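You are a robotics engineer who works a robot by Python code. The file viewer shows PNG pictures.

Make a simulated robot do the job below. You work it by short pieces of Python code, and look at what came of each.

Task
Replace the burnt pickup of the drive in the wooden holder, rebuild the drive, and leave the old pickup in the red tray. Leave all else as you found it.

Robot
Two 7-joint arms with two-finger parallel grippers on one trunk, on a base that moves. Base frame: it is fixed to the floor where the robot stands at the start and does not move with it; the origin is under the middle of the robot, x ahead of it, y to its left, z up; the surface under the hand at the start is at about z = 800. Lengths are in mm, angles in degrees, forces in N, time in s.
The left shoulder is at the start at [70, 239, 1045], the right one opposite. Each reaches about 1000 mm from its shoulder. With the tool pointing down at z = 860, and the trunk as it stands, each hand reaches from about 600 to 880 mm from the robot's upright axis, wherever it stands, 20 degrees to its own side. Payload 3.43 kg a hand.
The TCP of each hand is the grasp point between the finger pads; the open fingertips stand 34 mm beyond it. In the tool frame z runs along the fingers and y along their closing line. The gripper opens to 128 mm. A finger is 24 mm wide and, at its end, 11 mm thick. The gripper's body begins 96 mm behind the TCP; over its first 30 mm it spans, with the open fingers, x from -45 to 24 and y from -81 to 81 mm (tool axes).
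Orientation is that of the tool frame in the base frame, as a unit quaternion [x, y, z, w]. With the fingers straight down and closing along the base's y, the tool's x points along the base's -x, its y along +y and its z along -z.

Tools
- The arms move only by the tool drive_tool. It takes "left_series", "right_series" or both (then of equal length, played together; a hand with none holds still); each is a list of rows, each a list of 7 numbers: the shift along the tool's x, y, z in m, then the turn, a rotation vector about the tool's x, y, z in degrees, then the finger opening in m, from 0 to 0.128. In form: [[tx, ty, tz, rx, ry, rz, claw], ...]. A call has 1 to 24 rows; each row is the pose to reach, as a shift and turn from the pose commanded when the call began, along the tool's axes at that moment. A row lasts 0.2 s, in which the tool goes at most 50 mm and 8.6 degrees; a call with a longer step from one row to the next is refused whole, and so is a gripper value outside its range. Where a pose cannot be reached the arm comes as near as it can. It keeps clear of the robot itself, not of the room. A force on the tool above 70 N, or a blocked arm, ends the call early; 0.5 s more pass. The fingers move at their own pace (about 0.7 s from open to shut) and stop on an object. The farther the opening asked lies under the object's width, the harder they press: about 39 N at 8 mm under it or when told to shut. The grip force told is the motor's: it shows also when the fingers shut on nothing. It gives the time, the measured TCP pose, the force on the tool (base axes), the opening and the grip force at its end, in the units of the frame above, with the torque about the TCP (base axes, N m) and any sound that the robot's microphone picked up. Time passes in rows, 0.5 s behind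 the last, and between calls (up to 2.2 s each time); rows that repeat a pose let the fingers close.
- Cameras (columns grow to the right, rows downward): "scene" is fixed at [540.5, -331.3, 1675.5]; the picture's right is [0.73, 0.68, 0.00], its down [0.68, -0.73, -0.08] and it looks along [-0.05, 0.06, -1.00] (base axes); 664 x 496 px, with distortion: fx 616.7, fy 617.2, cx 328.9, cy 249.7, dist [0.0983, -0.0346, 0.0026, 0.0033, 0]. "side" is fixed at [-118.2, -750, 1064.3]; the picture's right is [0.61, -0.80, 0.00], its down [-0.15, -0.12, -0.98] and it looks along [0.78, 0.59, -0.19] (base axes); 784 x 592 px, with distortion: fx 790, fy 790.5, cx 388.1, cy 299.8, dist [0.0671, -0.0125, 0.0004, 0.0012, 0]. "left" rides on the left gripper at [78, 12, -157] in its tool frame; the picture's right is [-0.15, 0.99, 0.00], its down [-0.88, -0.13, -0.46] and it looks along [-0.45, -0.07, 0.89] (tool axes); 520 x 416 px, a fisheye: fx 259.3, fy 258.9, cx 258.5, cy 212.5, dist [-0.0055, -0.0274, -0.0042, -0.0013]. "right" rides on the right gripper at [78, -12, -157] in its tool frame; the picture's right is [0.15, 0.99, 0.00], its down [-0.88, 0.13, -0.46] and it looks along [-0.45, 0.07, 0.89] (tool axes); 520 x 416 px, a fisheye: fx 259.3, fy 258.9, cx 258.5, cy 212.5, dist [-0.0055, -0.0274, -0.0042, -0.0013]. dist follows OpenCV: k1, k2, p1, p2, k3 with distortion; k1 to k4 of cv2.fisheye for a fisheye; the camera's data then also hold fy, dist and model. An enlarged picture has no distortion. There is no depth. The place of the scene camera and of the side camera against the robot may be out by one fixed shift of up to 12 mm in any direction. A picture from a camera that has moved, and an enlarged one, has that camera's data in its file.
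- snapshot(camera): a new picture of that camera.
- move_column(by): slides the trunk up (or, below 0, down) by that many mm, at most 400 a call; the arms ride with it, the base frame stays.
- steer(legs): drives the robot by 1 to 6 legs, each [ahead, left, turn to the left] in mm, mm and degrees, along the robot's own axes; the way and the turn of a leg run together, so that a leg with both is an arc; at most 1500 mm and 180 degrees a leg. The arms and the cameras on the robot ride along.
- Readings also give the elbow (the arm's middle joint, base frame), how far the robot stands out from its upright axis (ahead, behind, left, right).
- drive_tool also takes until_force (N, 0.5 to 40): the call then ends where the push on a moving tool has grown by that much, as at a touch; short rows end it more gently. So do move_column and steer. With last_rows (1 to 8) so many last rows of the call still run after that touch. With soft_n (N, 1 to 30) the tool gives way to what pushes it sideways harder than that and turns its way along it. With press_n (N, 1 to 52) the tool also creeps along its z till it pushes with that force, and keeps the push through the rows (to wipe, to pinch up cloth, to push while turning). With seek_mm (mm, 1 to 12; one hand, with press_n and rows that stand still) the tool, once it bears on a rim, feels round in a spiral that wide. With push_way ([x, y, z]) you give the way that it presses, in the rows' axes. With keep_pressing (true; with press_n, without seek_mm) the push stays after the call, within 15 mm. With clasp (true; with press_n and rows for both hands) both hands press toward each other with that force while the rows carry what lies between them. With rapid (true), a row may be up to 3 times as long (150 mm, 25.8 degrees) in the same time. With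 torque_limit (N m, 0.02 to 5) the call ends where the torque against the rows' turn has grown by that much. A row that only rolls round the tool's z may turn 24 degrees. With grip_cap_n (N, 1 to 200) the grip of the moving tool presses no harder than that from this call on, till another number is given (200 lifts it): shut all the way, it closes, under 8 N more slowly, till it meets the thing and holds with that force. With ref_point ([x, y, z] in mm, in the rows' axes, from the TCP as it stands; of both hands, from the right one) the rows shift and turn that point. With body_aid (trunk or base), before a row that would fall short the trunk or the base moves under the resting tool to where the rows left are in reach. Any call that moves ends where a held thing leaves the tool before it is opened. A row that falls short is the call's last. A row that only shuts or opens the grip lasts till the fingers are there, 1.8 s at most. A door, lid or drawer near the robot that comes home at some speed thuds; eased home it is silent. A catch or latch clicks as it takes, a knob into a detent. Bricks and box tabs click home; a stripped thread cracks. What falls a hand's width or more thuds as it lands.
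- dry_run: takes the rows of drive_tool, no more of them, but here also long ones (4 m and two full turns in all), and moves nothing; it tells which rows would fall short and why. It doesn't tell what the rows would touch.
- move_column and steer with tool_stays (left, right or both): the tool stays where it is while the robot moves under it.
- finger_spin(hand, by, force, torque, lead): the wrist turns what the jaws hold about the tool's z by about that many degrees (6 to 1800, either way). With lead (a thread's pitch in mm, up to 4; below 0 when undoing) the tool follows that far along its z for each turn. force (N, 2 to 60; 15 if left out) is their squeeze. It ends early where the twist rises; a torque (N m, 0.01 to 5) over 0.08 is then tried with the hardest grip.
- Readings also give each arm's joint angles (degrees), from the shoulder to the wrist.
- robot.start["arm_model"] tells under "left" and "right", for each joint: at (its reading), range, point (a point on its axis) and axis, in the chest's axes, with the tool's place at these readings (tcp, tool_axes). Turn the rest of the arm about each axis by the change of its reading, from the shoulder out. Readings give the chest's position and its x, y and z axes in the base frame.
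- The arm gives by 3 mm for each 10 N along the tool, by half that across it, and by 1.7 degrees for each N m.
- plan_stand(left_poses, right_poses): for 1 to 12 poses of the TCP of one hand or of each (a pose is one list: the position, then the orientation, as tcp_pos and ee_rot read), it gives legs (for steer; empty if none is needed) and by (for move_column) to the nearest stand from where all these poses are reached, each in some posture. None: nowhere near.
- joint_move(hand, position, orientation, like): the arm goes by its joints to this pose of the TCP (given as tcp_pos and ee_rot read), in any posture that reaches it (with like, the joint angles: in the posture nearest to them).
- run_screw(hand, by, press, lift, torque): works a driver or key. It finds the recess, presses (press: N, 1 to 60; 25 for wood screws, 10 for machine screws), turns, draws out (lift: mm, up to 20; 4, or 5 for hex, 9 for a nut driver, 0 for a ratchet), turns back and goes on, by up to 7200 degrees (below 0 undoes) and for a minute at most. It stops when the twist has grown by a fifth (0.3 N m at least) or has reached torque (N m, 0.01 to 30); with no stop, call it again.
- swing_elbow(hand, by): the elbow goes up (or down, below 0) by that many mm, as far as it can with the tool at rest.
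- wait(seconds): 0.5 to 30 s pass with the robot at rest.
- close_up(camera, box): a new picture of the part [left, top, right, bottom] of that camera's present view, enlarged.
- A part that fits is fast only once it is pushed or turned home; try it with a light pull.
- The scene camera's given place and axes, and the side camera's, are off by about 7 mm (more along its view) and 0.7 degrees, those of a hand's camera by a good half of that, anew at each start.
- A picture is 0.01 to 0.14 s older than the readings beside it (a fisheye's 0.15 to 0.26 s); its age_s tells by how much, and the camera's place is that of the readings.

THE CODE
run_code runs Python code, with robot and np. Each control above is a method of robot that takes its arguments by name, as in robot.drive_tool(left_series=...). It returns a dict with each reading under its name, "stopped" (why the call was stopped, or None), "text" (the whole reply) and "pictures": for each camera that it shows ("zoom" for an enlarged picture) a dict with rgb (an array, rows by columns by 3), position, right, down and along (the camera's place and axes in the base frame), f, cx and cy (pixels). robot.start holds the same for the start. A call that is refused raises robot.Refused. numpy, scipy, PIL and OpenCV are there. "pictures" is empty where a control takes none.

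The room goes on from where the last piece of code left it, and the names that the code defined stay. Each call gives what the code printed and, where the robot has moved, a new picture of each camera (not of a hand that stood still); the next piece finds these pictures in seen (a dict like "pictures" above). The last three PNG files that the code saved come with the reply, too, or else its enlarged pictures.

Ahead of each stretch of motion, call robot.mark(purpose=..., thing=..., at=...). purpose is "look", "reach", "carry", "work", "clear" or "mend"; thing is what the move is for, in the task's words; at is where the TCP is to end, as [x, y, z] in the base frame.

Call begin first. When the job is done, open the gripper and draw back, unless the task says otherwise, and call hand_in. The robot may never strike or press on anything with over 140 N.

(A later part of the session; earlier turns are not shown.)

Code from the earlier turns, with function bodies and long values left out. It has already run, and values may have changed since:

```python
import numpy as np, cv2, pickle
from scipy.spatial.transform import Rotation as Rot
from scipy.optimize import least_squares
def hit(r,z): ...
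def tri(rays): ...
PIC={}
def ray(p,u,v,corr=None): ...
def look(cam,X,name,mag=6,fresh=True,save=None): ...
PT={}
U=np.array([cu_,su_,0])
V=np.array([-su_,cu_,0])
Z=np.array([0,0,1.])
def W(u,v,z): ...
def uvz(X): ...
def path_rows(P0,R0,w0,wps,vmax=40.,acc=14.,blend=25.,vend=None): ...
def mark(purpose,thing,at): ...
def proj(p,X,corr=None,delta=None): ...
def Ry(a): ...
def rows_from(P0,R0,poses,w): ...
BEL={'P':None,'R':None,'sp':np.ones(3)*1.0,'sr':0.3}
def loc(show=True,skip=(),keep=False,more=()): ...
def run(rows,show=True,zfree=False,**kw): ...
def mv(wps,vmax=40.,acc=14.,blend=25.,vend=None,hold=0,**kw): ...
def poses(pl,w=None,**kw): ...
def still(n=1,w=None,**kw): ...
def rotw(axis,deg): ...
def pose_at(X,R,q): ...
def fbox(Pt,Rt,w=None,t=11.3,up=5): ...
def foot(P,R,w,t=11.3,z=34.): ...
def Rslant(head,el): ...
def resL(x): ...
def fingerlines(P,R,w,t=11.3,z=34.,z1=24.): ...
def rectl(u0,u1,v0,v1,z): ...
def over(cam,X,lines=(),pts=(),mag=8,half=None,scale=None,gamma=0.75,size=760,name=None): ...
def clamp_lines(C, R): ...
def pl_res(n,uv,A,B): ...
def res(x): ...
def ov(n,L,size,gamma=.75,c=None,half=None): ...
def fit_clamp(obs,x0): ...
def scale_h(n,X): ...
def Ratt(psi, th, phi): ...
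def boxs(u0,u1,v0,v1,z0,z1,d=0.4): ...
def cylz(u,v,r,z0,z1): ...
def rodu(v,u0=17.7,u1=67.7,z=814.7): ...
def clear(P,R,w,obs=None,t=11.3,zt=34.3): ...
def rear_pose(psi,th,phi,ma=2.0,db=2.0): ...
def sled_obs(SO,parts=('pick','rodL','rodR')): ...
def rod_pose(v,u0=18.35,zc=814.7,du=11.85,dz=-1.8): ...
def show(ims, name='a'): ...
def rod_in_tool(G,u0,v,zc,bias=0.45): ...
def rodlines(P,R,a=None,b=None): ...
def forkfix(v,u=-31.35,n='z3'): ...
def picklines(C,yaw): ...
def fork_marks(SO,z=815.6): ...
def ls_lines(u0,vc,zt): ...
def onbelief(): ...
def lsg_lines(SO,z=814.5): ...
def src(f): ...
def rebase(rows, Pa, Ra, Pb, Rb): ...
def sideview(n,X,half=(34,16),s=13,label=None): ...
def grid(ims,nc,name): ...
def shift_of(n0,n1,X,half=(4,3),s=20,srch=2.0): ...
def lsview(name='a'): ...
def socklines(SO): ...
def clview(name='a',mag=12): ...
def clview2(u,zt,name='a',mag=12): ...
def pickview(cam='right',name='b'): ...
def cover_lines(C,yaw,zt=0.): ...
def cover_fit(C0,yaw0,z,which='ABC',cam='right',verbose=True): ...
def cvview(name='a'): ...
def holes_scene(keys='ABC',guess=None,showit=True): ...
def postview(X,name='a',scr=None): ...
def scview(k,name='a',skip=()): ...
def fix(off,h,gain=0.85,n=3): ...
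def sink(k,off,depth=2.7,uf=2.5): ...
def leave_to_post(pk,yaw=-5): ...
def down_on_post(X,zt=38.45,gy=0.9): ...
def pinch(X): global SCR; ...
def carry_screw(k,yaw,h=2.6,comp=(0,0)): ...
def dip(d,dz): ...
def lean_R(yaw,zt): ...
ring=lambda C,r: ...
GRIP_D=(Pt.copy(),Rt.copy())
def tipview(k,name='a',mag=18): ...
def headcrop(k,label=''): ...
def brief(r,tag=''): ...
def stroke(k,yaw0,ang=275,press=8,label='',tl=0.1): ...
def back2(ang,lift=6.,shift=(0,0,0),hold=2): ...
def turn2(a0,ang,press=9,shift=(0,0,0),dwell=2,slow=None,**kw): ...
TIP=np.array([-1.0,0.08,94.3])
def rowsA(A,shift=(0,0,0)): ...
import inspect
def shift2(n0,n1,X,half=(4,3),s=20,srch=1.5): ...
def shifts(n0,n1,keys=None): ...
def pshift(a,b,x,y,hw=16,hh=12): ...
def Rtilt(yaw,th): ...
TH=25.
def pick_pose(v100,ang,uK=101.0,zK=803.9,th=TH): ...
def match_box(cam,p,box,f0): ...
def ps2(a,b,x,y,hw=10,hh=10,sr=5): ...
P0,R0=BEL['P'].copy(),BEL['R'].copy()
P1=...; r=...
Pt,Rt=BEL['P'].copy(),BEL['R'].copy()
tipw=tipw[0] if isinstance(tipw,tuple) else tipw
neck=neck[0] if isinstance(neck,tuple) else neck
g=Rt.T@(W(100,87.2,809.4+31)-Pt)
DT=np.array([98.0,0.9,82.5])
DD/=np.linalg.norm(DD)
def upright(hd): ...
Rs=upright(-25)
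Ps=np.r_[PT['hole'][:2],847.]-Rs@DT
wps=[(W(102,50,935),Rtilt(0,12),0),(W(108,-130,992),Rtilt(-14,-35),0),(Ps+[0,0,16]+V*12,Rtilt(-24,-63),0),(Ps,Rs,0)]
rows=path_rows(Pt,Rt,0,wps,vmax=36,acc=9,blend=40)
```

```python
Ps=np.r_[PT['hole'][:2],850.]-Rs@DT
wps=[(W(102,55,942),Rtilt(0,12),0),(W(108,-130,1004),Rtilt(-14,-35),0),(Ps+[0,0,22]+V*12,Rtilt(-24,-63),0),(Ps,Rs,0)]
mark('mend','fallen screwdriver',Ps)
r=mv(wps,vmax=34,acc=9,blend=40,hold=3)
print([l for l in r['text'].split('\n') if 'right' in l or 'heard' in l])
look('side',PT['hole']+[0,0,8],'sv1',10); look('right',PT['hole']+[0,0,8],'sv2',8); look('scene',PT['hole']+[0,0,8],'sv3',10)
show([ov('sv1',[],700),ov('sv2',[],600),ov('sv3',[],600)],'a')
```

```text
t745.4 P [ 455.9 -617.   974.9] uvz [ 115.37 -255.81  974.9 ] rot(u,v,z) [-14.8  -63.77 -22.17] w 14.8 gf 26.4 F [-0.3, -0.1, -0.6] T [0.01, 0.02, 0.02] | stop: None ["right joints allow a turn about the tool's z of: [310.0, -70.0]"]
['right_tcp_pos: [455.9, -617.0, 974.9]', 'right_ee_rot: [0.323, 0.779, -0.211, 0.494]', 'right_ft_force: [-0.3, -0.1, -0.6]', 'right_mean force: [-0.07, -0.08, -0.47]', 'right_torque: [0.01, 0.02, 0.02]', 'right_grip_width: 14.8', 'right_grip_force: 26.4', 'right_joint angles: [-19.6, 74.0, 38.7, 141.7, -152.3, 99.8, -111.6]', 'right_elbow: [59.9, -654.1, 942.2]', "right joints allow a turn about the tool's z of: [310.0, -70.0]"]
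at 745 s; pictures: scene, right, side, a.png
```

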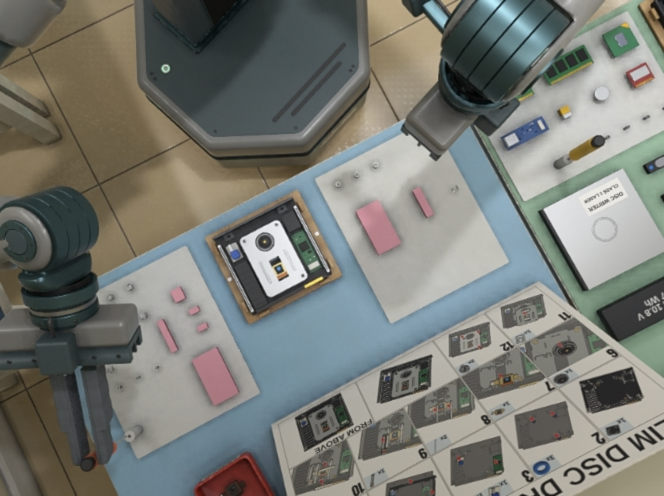

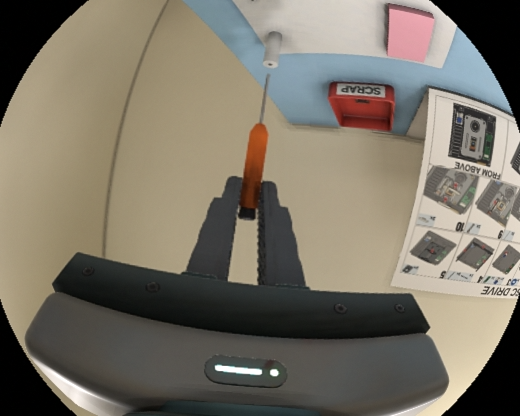

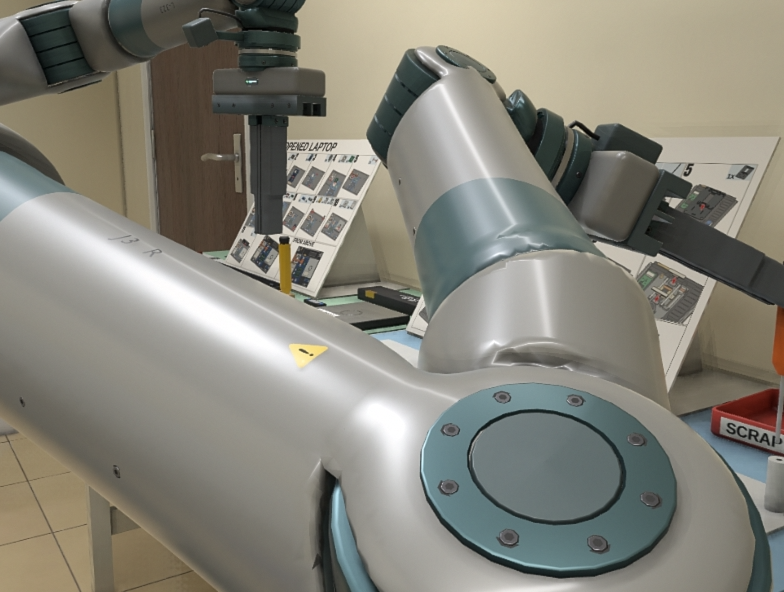

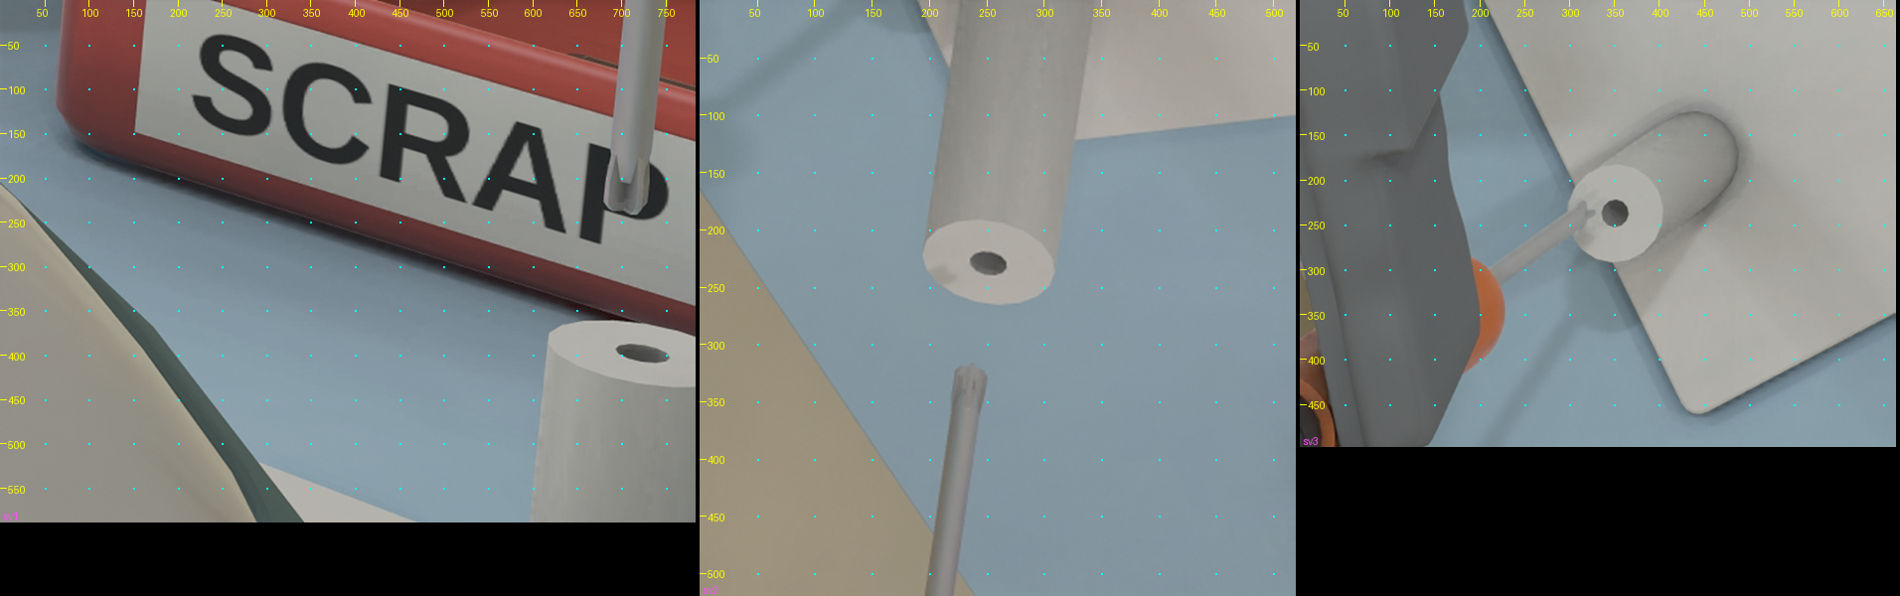

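```python
def rel_tip(obs,H):
    def res(X):
        out=[]
        for n,h,t in obs:
            p=PIC[n]; sc=p['f']/np.linalg.norm(H-np.array(p['position']))
            out+=list((np.ravel(proj(p,X))-np.ravel(proj(p,H))-(np.array(t)-np.array(h)))/sc)
        return np.array(out)
    s=least_squares(res,H+[0,0,8]); print('resid',np.round(s.fun,2)); return s.x
H=PT['hole']
Xt=rel_tip([('sv1',(723.5,398),(705.5,236)),('sv2',(251,229.5),(236.5,321)),('sv3',(350.5,236.5),(316,232))],H)
print('tip off uvz',uvz(Xt)-uvz(H))
# shaft lean: a second point up the shaft
L=[[Xt,Xt+45*Z]]
for n,h in (('sv1',(723.5,398)),('sv2',(251,229.5)),('sv3',(350.5,236.5))):
    off=np.array(h)-np.ravel(proj(PIC[n],H)); print(n,off,[np.round(np.ravel(proj(PIC[n],Xt+z*Z))+off) for z in (0,14,20,25,40)])
```

```text
resid [-0.26 -0.06 -0.2  -0.1   0.07  0.28]
tip off uvz [-3.05  1.02 12.57]
sv1 [ 0.86 -0.02] [array([702., 235.]), array([722.,  48.]), array([730., -33.]), array([ 737., -101.]), array([ 758., -306.])]
sv2 [-12.29  10.8 ] [array([235., 320.]), array([217., 440.]), array([209., 492.]), array([203., 534.]), array([184., 662.])]
sv3 [0.33 1.05] [array([316., 234.]), array([281., 260.]), array([266., 271.]), array([253., 280.]), array([212., 310.])]
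at 745 s; pictures: none, as the robot has not moved
```

```python
BEL.update(P=Xt-Rs@DT,R=Rs.copy())
P0=BEL['P'].copy(); P1=np.r_[H[:2],H[2]+3.2]-Rs@DT
r=poses([(P0+(P1-P0)*t,Rs) for t in (0.4,0.8,1,1,1)],w=0)
look('side',H+[0,0,8],'sv1',10); look('right',H+[0,0,8],'sv2',8); look('scene',H+[0,0,8],'sv3',10)
show([ov('sv1',[],700),ov('sv2',[],600),ov('sv3',[],600)],'a')
```

```text
t747.0 P [ 457.5 -619.8  964.7] uvz [ 117.84 -257.89  964.7 ] rot(u,v,z) [-14.8  -63.77 -22.17] w 14.8 gf 26.3 F [-0.4, 0.5, -1.2] T [0.02, -0.01, 0.0] | stop: None ["right joints allow a turn about the tool's z of: [310.0, -70.0]"]
at 747 s; pictures: scene, right, side, a.png
```

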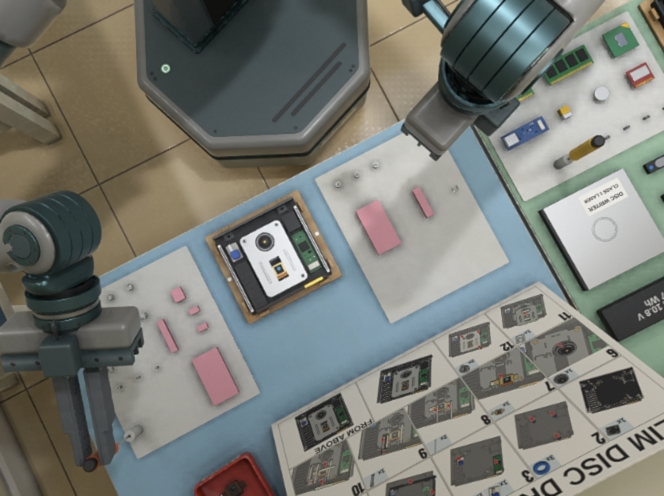

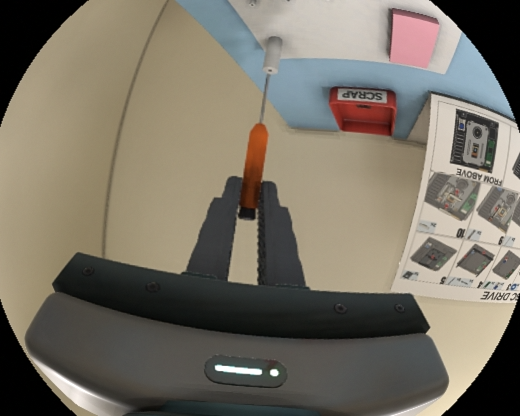

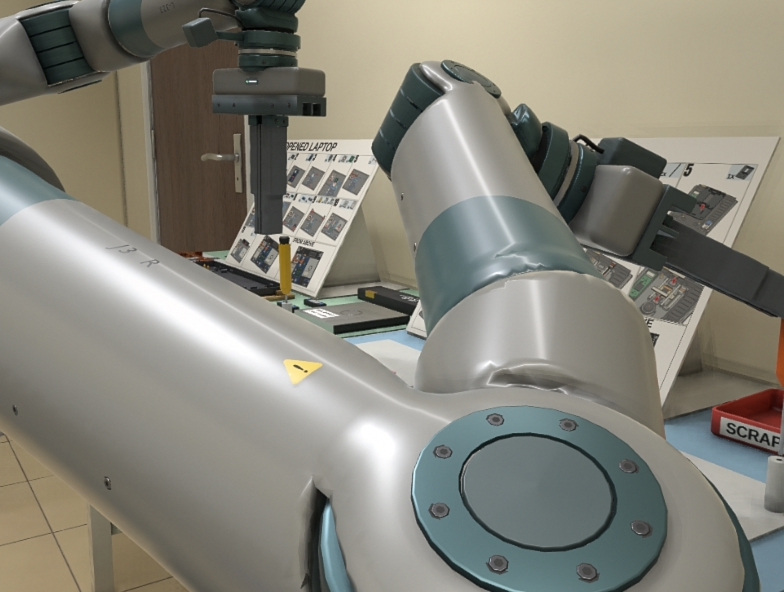

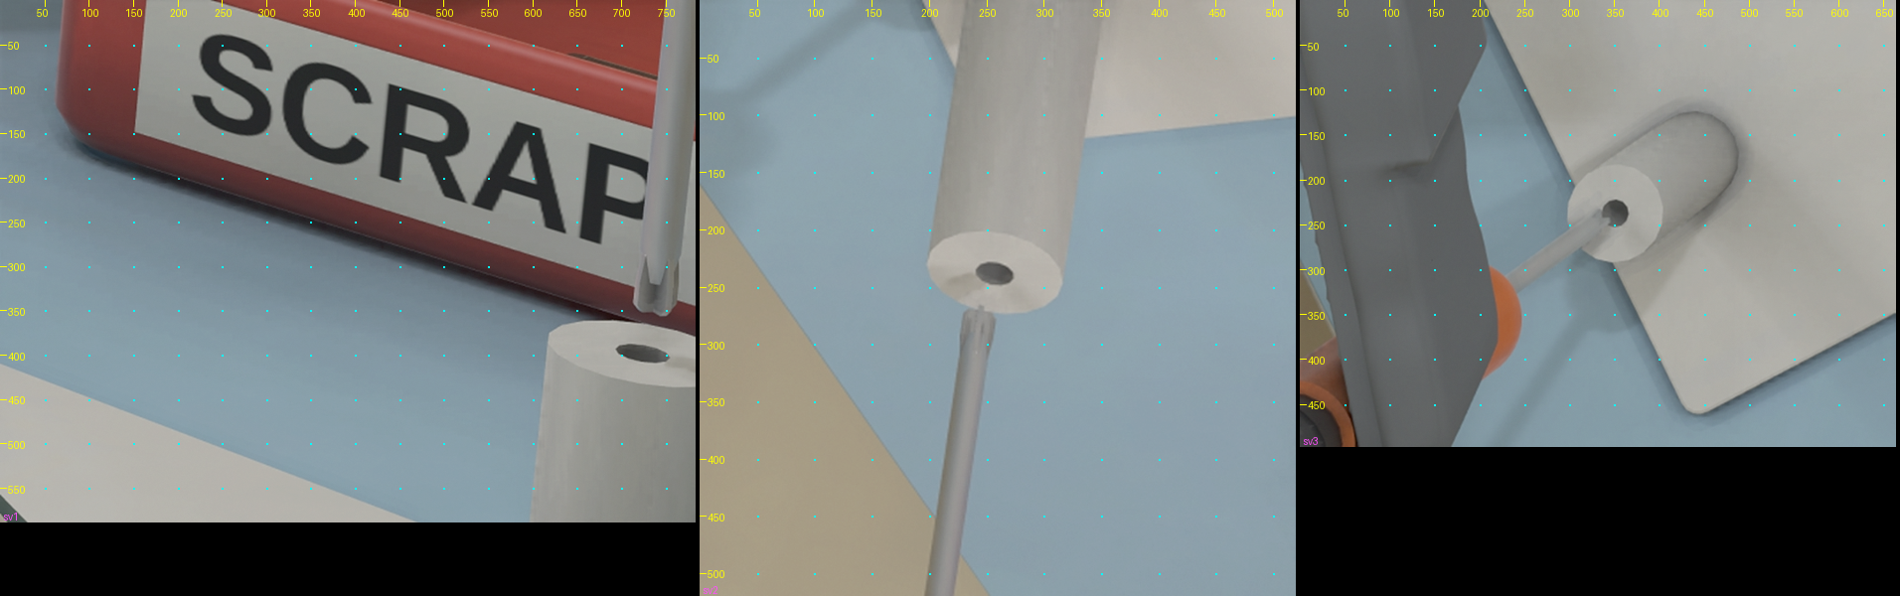

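```python
Xt=rel_tip([('sv1',(723.5,398),(738,352)),('sv2',(256.5,238),(244,269.5)),('sv3',(350.5,236.5),(336.5,239.5))],H)
print('tip off uvz',uvz(Xt)-uvz(H))
BEL.update(P=Xt-Rs@DT,R=Rs.copy())
off=(H-Xt)*[1,1,0]; base=Xt+off*0.85
pl=[(np.r_[base[:2],z]-Rs@DT,Rs) for z in (Xt[2]-0.5,Xt[2]-1.5,838.2,836,833,829,824.5,820,815.5,811,807,804)]
mark('mend','fallen screwdriver',pl[-1][0])
r=poses(pl,w=0,until_force=2.5)
print(uvz(BEL['P']+Rs@DT))
look('side',H+[0,0,8],'sv1',6); look('right',H+[0,0,25],'sv2',4); look('scene',H+[0,0,8],'sv3',8)
show([ov('sv1',[],700),ov('sv2',[],600),ov('sv3',[],600)],'a')
```

```text
resid [-0.35  0.04  0.07 -0.07 -0.24  0.39]
tip off uvz [-0.51 -0.7   3.79]
t749.9 P [ 456.5 -620.1  928.1] uvz [ 117.   -258.51  928.1 ] rot(u,v,z) [-14.89 -64.09 -22.23] w 14.8 gf 26.4 F [1.0, -0.4, -0.4] T [-0.07, -0.04, -0.01] | stop: None ["right joints allow a turn about the tool's z of: [300.0, -70.0]"]
[ 146.64 -271.73  804.  ]
at 750 s; pictures: scene, right, side, a.png
```

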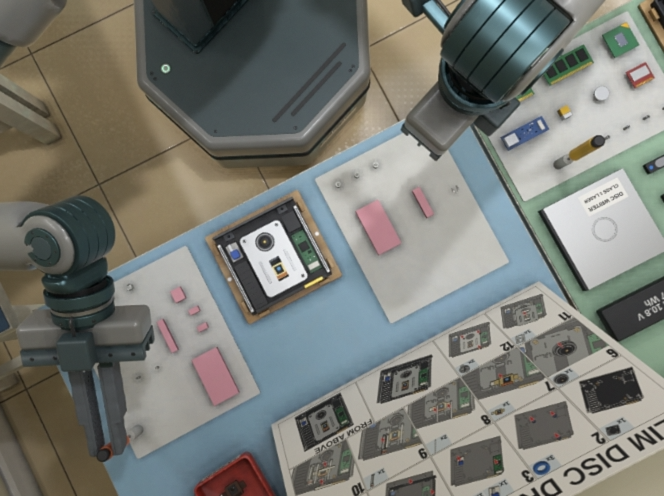

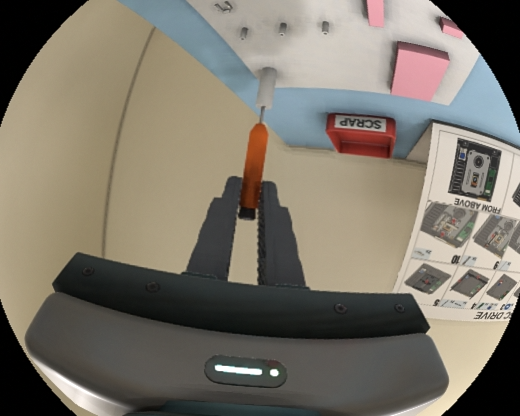

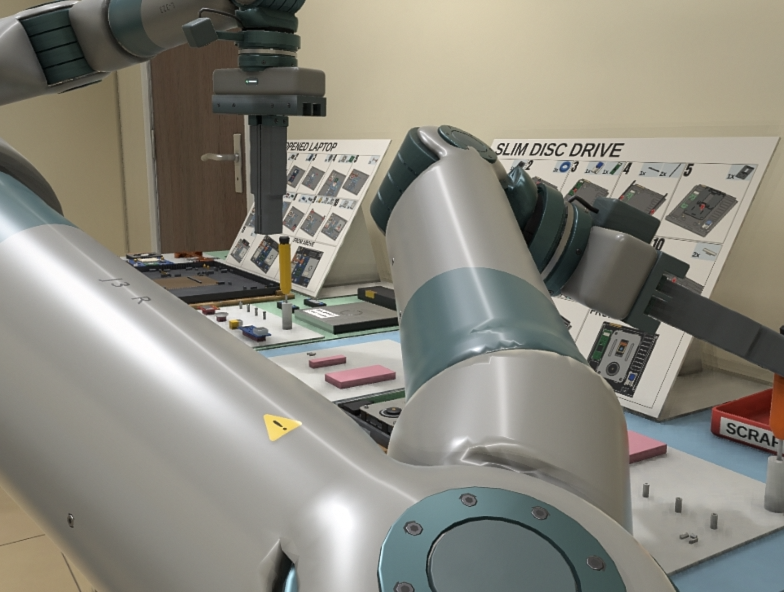

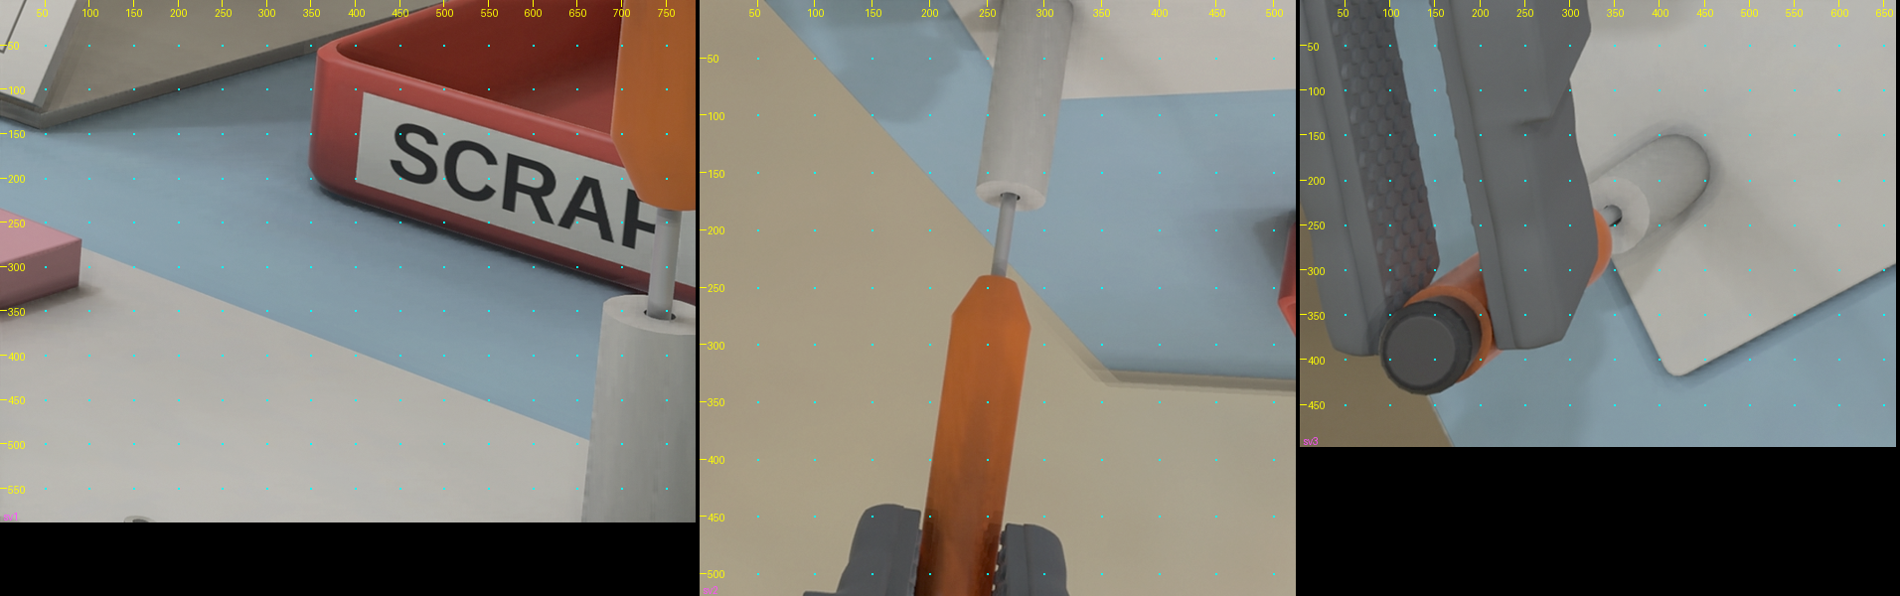

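```python
P0,R0=BEL['P'].copy(),BEL['R'].copy()
print(GRIP_D if 'GRIP_D' in globals() else None)
Pg=np.r_[H[:2],896.5]; Rg=Ry(-8)
wps=[(np.r_[(H[:2]+P0[:2])/2,915.],Rtilt(-20,-32),46),(Pg,Rg,40)]
rows=rows_from(P0,R0,[(P0-[0,0,0.8],R0)],46)+rows_from(P0,R0,[(P0-[0,0,0.8],R0)],46)+path_rows(P0,R0,46,wps,vmax=26,acc=8)
rows+=[rows[-1]]*2
print(len(rows)); t=robot.dry_run(right_series=rows)['text']; print(t)
if 'every row' in t:
    mark('mend','screwdriver',Pg)
    r=run(rows)
    print([l for l in r['text'].split('\n') if 'angles' in l or 'elbow' in l or 'heard' in l])
    loc()
    look('side',H+[0,0,45],'sv1',5); look('right',H+[0,0,65],'sv2',3); 
    Lf=fingerlines(BEL['P'],BEL['R'],r['right_grip_width'])
    show([ov('sv1',Lf,800),ov('sv2',Lf,800)],'a')
```

```text
(array([ 478.03, -643.01,  896.06]), array([[-0.94,  0.34,  0.02],
       [ 0.34,  0.94,  0.01],
       [-0.01,  0.01, -1.  ]]))
22
every row is in reach
t754.6 P [ 480.3 -644.   896.2] uvz [ 147.57 -272.76  896.2 ] rot(u,v,z) [ 0.13 -0.09 -8.22] w 40.5 gf 0.0 F [0.0, 0.2, 0.1] T [-0.01, 0.03, 0.02] | stop: None ["right joints allow a turn about the tool's z of: [320.0, -20.0]"]
['left_joint angles: [107.4, 2.8, -82.8, 90.0, -72.3, 99.2, -90.2]', 'left_elbow: [479.0, 229.5, 1177.1]', 'right_joint angles: [-25.6, 101.2, 28.4, 92.8, -79.9, 91.4, -143.7]', 'right_elbow: [141.2, -656.3, 1119.8]']
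  located [ 148.1  -271.76  896.04] lean(u,v) [0.12 0.16] yaw -8.14 delta [-0.35  1.23 -0.57  0.1  -0.01 -0.07] pinR:0.03 p1:0.03 p2:0.02 p3:0.03 f2:0.06 f3:0.09 f1:0.05
  vs belief [ 1.38 -0.13 -0.46] [ 0.16 -0.12 -0.14]
at 755 s; pictures: scene, right, side, a.png
```

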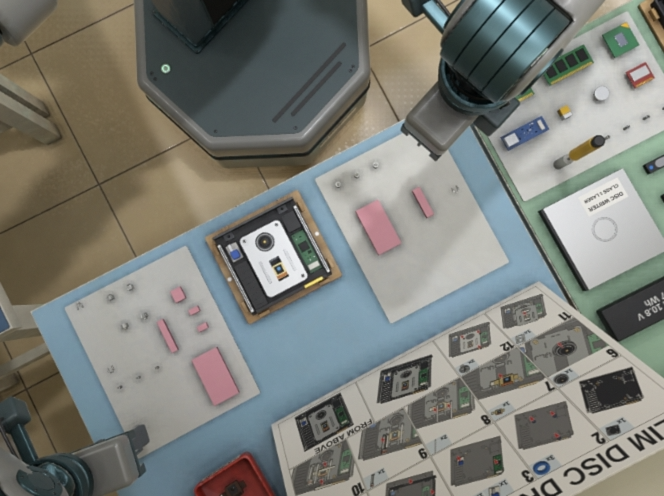

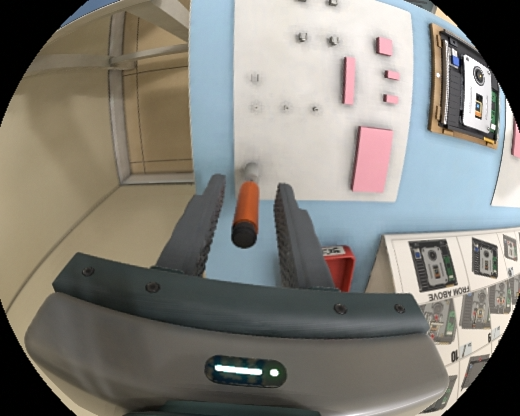

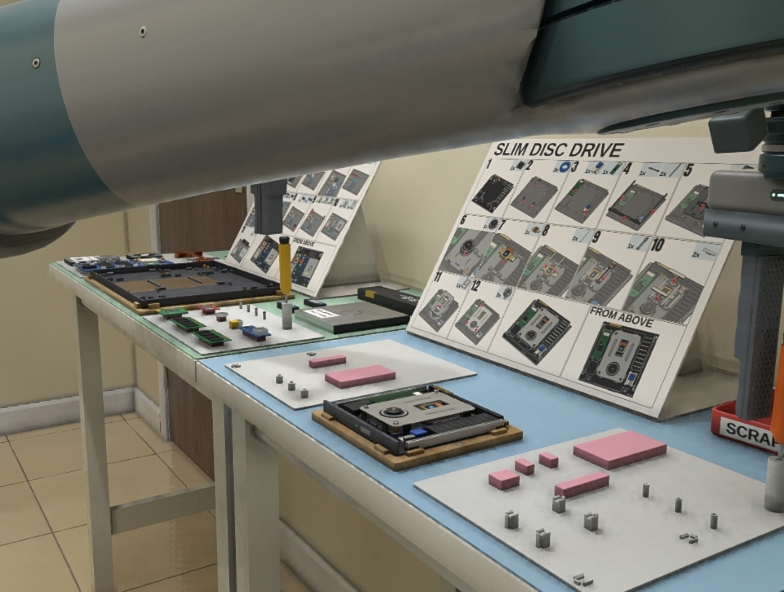

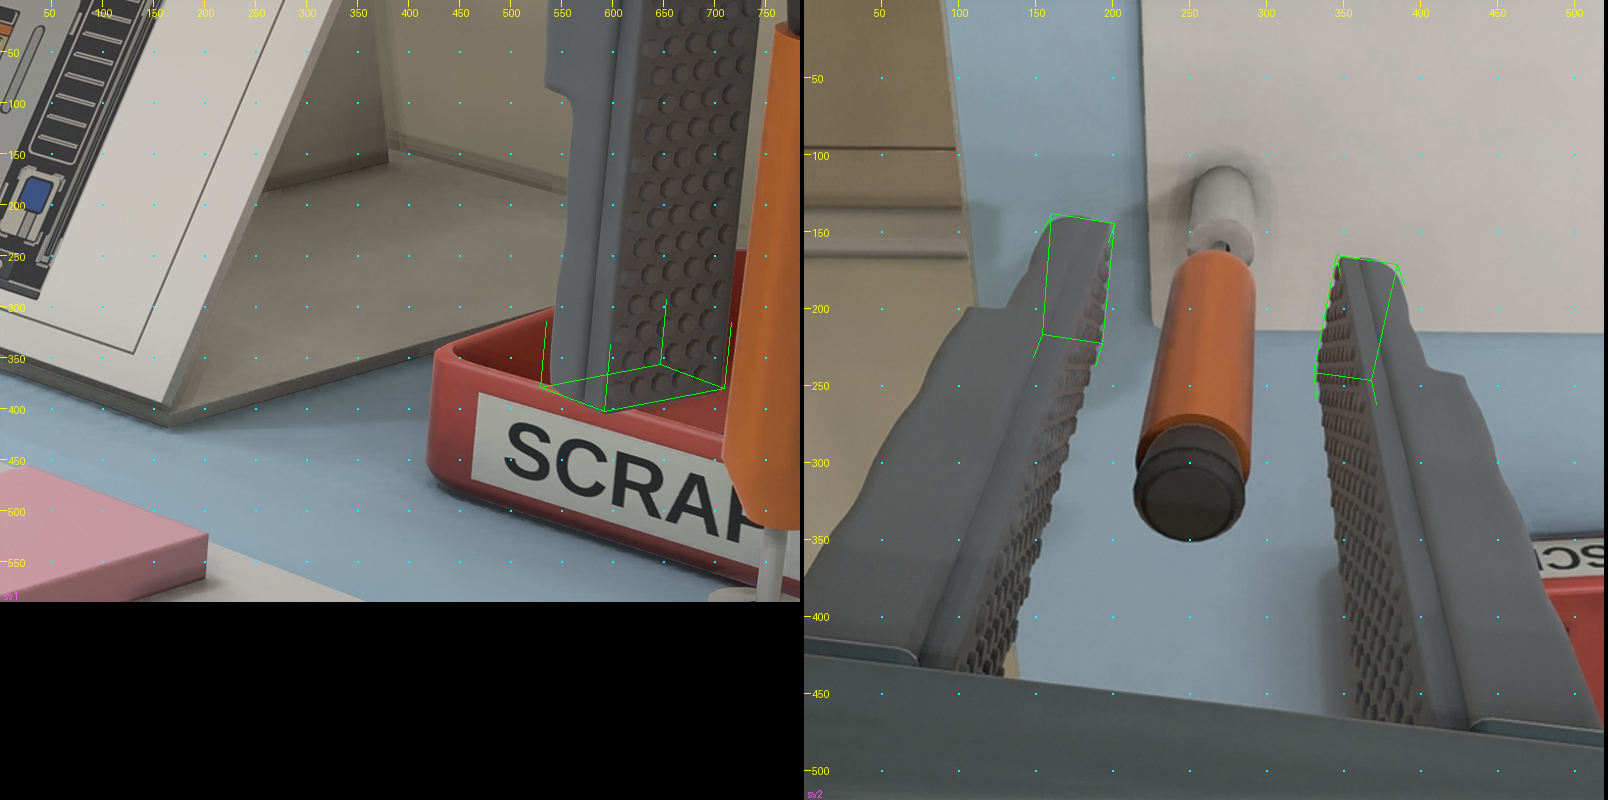

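```python
cap=hit(ray(PIC['sv2'],249,329.5),932.7); print('cap',uvz(cap))
# shaft leans in the hole: it rests at the mouth on the side of the lean and at the foot on the other
mid=np.r_[H[:2],820.0]; ax=mid-cap; ax/=np.linalg.norm(ax); print('lean',np.degrees(ax@U),np.degrees(ax@V))
Rg=Rot.from_rotvec(np.cross(-Z,ax)).as_matrix()@Ry(-8); Pg=cap+ax*36.6; print(uvz(Pg))
P0,R0=BEL['P'].copy(),BEL['R'].copy()
mark('reach','screwdriver',Pg)
rows=rows_from(P0,R0,[(Pg,Rg)],30)+rows_from(P0,R0,[(Pg,Rg)],22)*2
r=run(rows); loc()
look('right',H+[0,0,65],'sv2',3)
Pt,Rt=BEL['P'],BEL['R']
show([ov('sv2',[[Pt-Rt[:,2]*36.6,Pt+Rt[:,2]*57],ring(Pt-Rt[:,2]*36.6,5.3)],900)],'a')
```

```text
cap [ 147.21 -273.86  932.7 ]
lean -0.24917374025828612 1.1323004166080688
[ 147.05 -273.13  896.11]
t755.7 P [ 479.1 -645.5  896. ] uvz [ 146.96 -274.58  896.  ] rot(u,v,z) [ 0.88  0.27 -7.75] w 22.1 gf 0.1 F [-0.4, 0.6, 0.2] T [-0.01, 0.0, 0.01] | stop: None ["right joints allow a turn about the tool's z of: [320.0, -20.0]"]
  located [ 147.1  -273.51  896.1 ] lean(u,v) [-0.2   0.89] yaw -7.69 delta [-0.36 -0.57  1.04 -0.06  0.    0.09] pinR:0.04 p1:0.02 p2:0.01 p3:0.06 f2:0.06 f3:0.09 f1:0.05
  vs belief [ 0.05 -0.38 -0.01] [-0.24 -0.05  0.31]
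Traceback (most recent call last):
  File "code309", line 12, in <module>
    show([ov('sv2',[[Pt-Rt[:,2]*36.6,Pt+Rt[:,2]*57],ring(Pt-Rt[:,2]*36.6,5.3)],900)],'a')
                                                    ~~~~^^^^^^^^^^^^^^^^^^^^^
  File "code251", line 8, in <lambda>
    t=np.linspace(0,2*np.pi,25); ring=lambda C,r:[C+r*(np.cos(a)*U+np.sin(a)*V) for a in t]
                                                       ~~~~~~^^^
TypeError: ufunc 'cos' not supported for the input types, and the inputs could not be safely coerced to any supported types according to the casting rule ''safe''
at 756 s; pictures: scene, right, side, 3088_zoom.png, 3089_zoom.png, 3091_zoom.png
```

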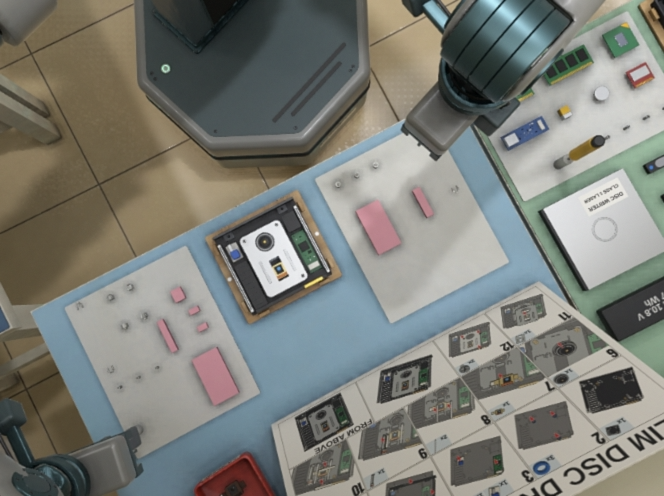

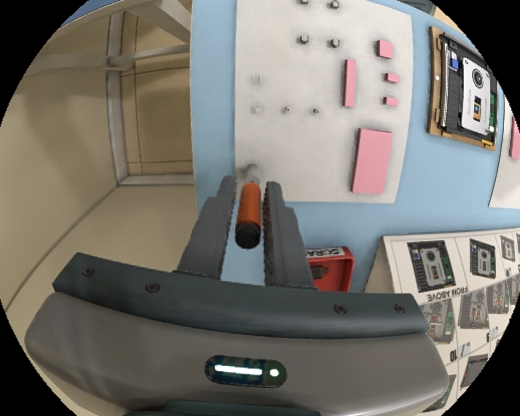

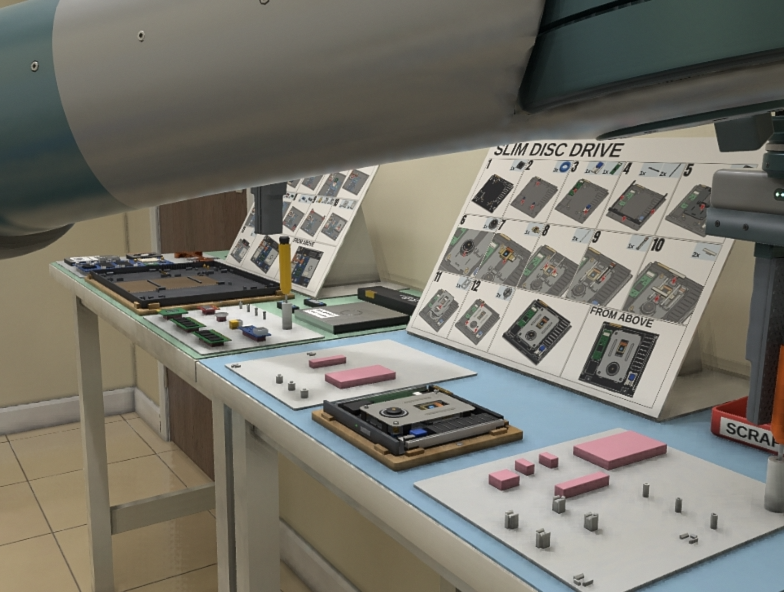

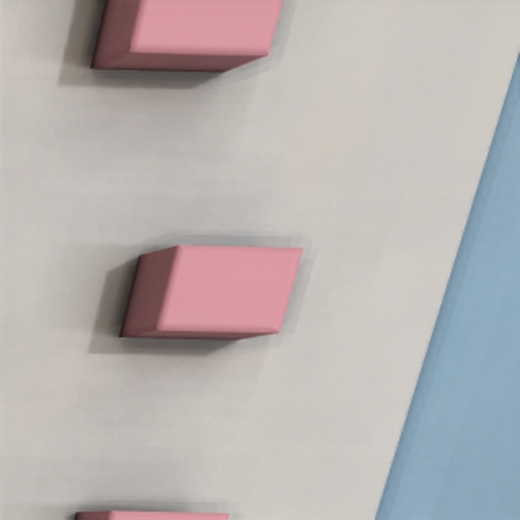

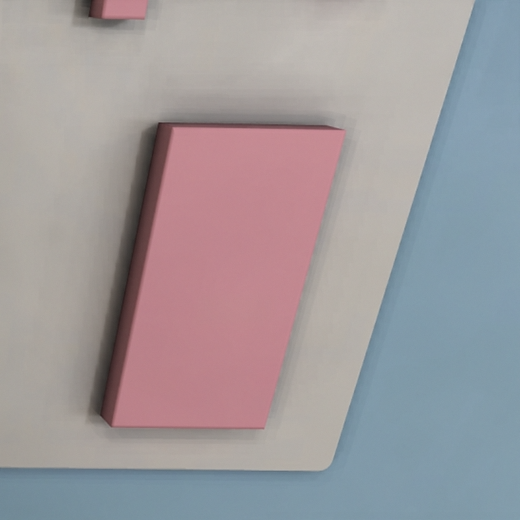

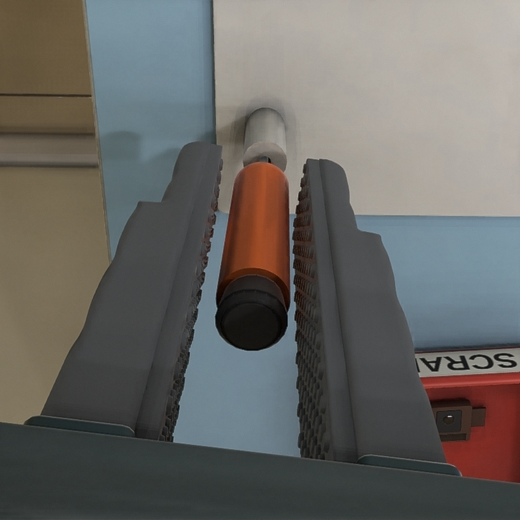

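```python
def ring(C,r): return [C+r*(np.cos(a_)*U+np.sin(a_)*V) for a_ in np.linspace(0,2*np.pi,25)]
import dis
def gl(co):
    s={i.argval for i in dis.get_instructions(co) if i.opname=='LOAD_GLOBAL'}
    for c in co.co_consts:
        if inspect.iscode(c): s|=gl(c)
    return s
cl={'H','F','L','X','a','b','p','q','mag','rt','up','P','R','s','l','t','im','ax','mid','cap','base','off','g','neck','A','d','P0','R0','P1','Pt','Rt','Pk','Rk','Ps','Rs','Pg','Rg','TH','DT','DD','X0','cp','dv','rows','wps','pl','box','FS','FP','Pn','Rn','Ph','Pm','Pq','Rq','Xt','tipw','fs','STORE','w_','k','n','v','x','y','j','f','e','sc','uv','h','w'}
for k_,v_ in list(globals().items()):
    if inspect.isfunction(v_) and v_.__globals__ is globals():
        c_=gl(v_.__code__)&cl
        if c_: print(k_,c_)
mark('reach','screwdriver',BEL['P'])
r=still(4,0,grip_cap_n=200)
if r['right_grip_width']>13:
    P0,R0=BEL['P'].copy(),BEL['R'].copy(); zt=R0[:,2]
    mark('carry','screwdriver',P0-zt*56)
    r=poses([(P0-zt*z,R0) for z in (2,7,15,26,38,48,54,56,56)],w=0)
    loc()
    Pt,Rt=BEL['P'],BEL['R']; tip=Pt+Rt@TIP
    look('side',tip,'sv1',12); look('right',tip,'sv2',14)
    L=[[tip,tip-Rt[:,2]*14],ring(tip-Rt[:,2]*5,1.5)]
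    show([ov('sv1',L,900),ov('sv2',L,800)],'a')
```

```text
v {'rt', 'F', 'X0', 'up'}
rear_pose {'A'}
shifts {'rt', 'F', 'X0', 'up'}
upright {'TH', 'DD'}
t756.9 P [ 479.6 -645.5  896.2] uvz [ 147.43 -274.41  896.2 ] rot(u,v,z) [ 0.98  0.41 -7.64] w 16.1 gf 39.5 F [0.4, 0.0, -0.2] T [0.04, 0.01, 0.02] | stop: None ["right joints allow a turn about the tool's z of: [320.0, -20.0]"]
t758.9 P [ 478.9 -645.1  953.4] uvz [ 146.64 -274.28  953.4 ] rot(u,v,z) [ 0.77  0.25 -7.78] w 16.1 gf 38.9 F [-0.4, -0.6, -0.1] T [0.02, 0.06, -0.01] | stop: None ["right joints allow a turn about the tool's z of: [350.0, -20.0]"]
  located [ 147.12 -274.06  951.27] lean(u,v) [-0.17  0.77] yaw -7.80 delta [ 0.02 -0.69  0.29  0.18 -0.13  0.11] pinR:0.37 w2:0.39 w3:0.34 p1:0.07 p2:0.07 p3:0.15 f2:0.15 f3:0.14 f1:0.15
  vs belief [-0.18  0.32 -0.83] [-0.12 -0.03 -0.11]
at 759 s; pictures: scene, right, side, a.png
```

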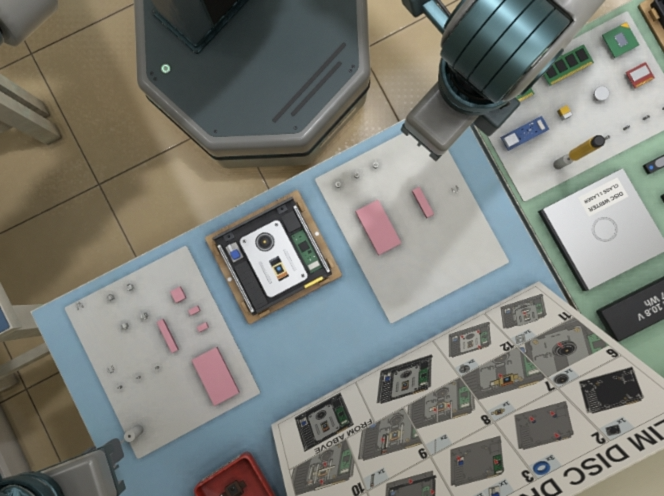

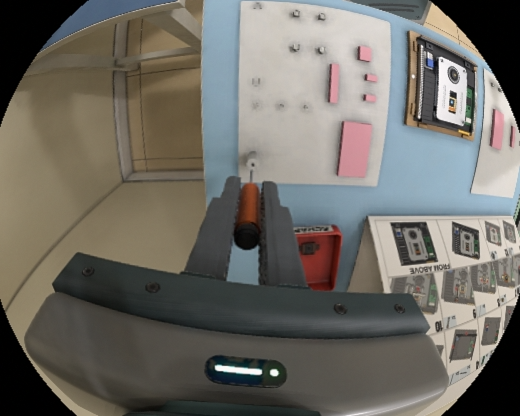

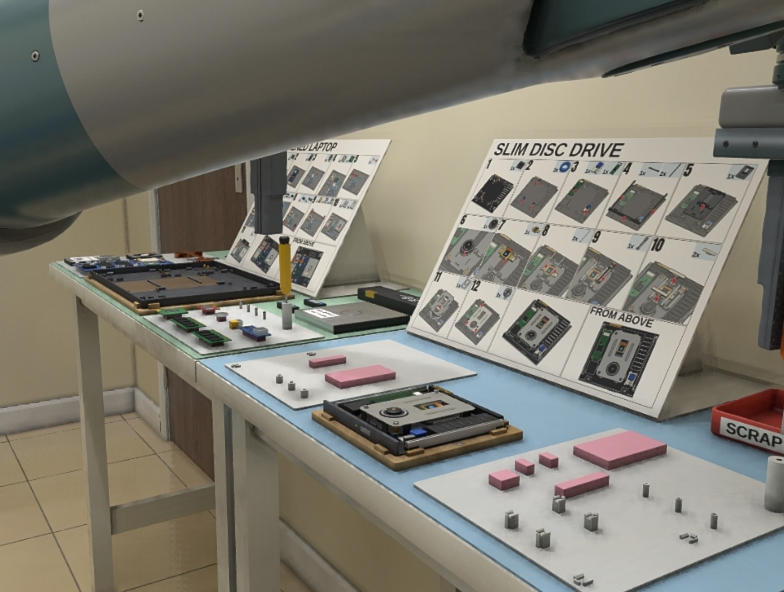

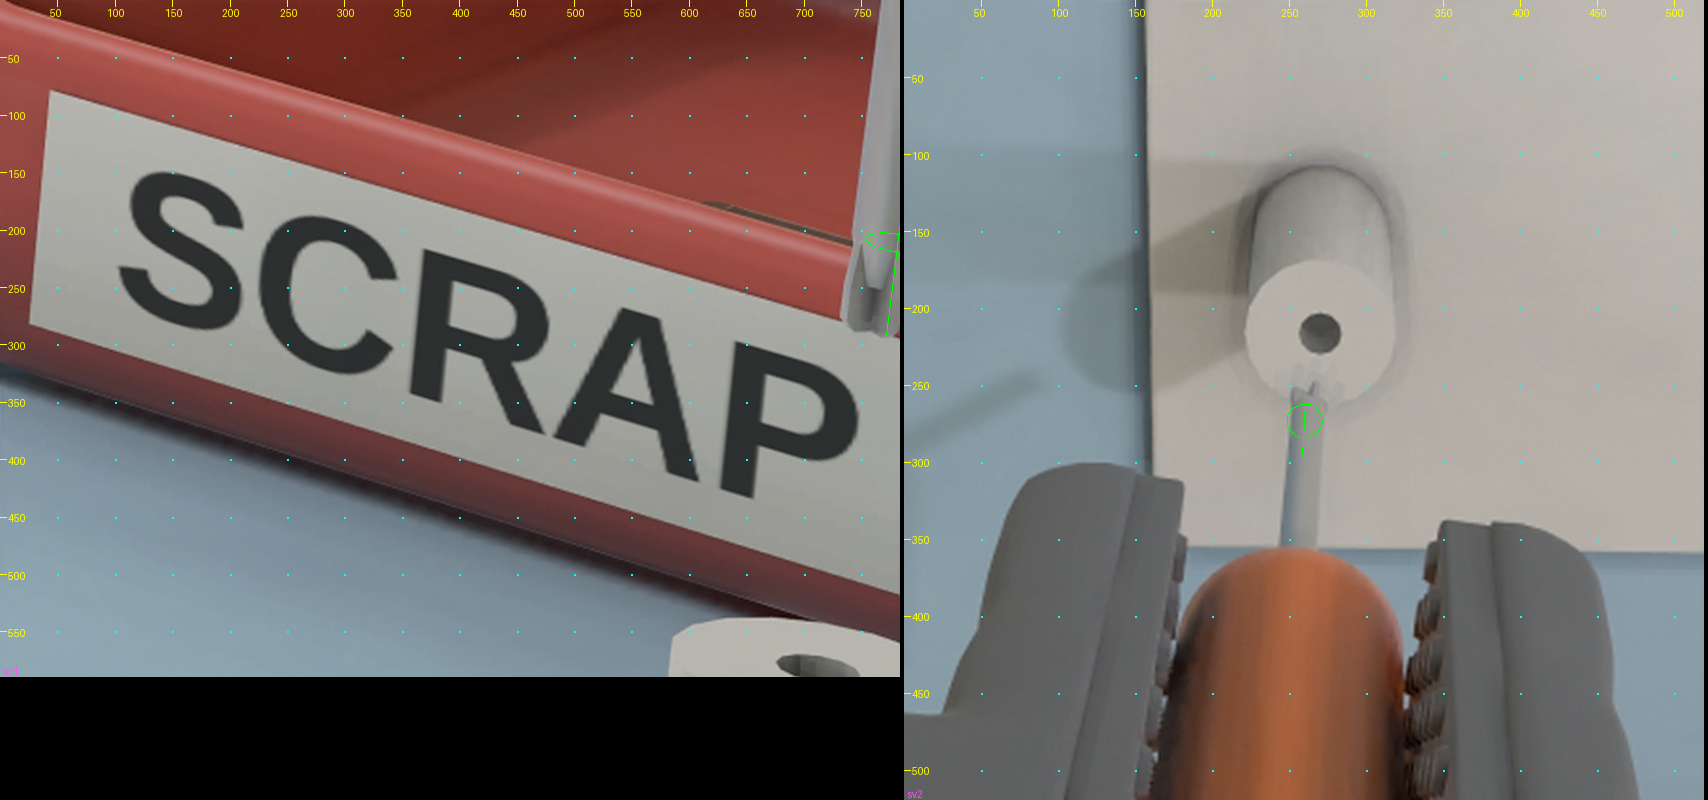

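```python
GRIP_D2=(Pg.copy(),Rg.copy())
Rb=Ry(37); Pe=np.r_[PT['sB'][:2],825.0]-Rb@TIP
mark('reach','screw B of the cover',Pe)
r=mv([(Pe+[0,0,26]-V*45+U*24,Ry(31),0),(Pe+[0,0,8],Rb,0),(Pe,Rb,0)],vmax=40,acc=10,blend=20,hold=3)
loc(); tipview('sB',mag=22)
```

```text
t762.3 P [ 431.5 -309.   921.1] uvz [-13.53  24.98 921.1 ] rot(u,v,z) [ 0.14 -0.09 36.68] w 16.1 gf 39.3 F [0.3, 0.6, -0.6] T [0.01, 0.0, 0.0] | stop: None ["right joints allow a turn about the tool's z of: [320.0, -40.0]"]
  located [-12.74  24.76 921.67] lean(u,v) [0.06 0.06] yaw 36.74 delta [ 0.88  0.13 -0.57  0.18  0.04  0.03] pinR:0.12 spin:0.48 p1:0.06 f2:0.08 f3:0.23 f1:0.04
  vs belief [1.34 0.48 2.37] [ 0.06 -0.06 -0.26]
tip off [1.44 0.56 5.97] tip z 827.370854483745
at 762 s; pictures: scene, right, side, a.png
```

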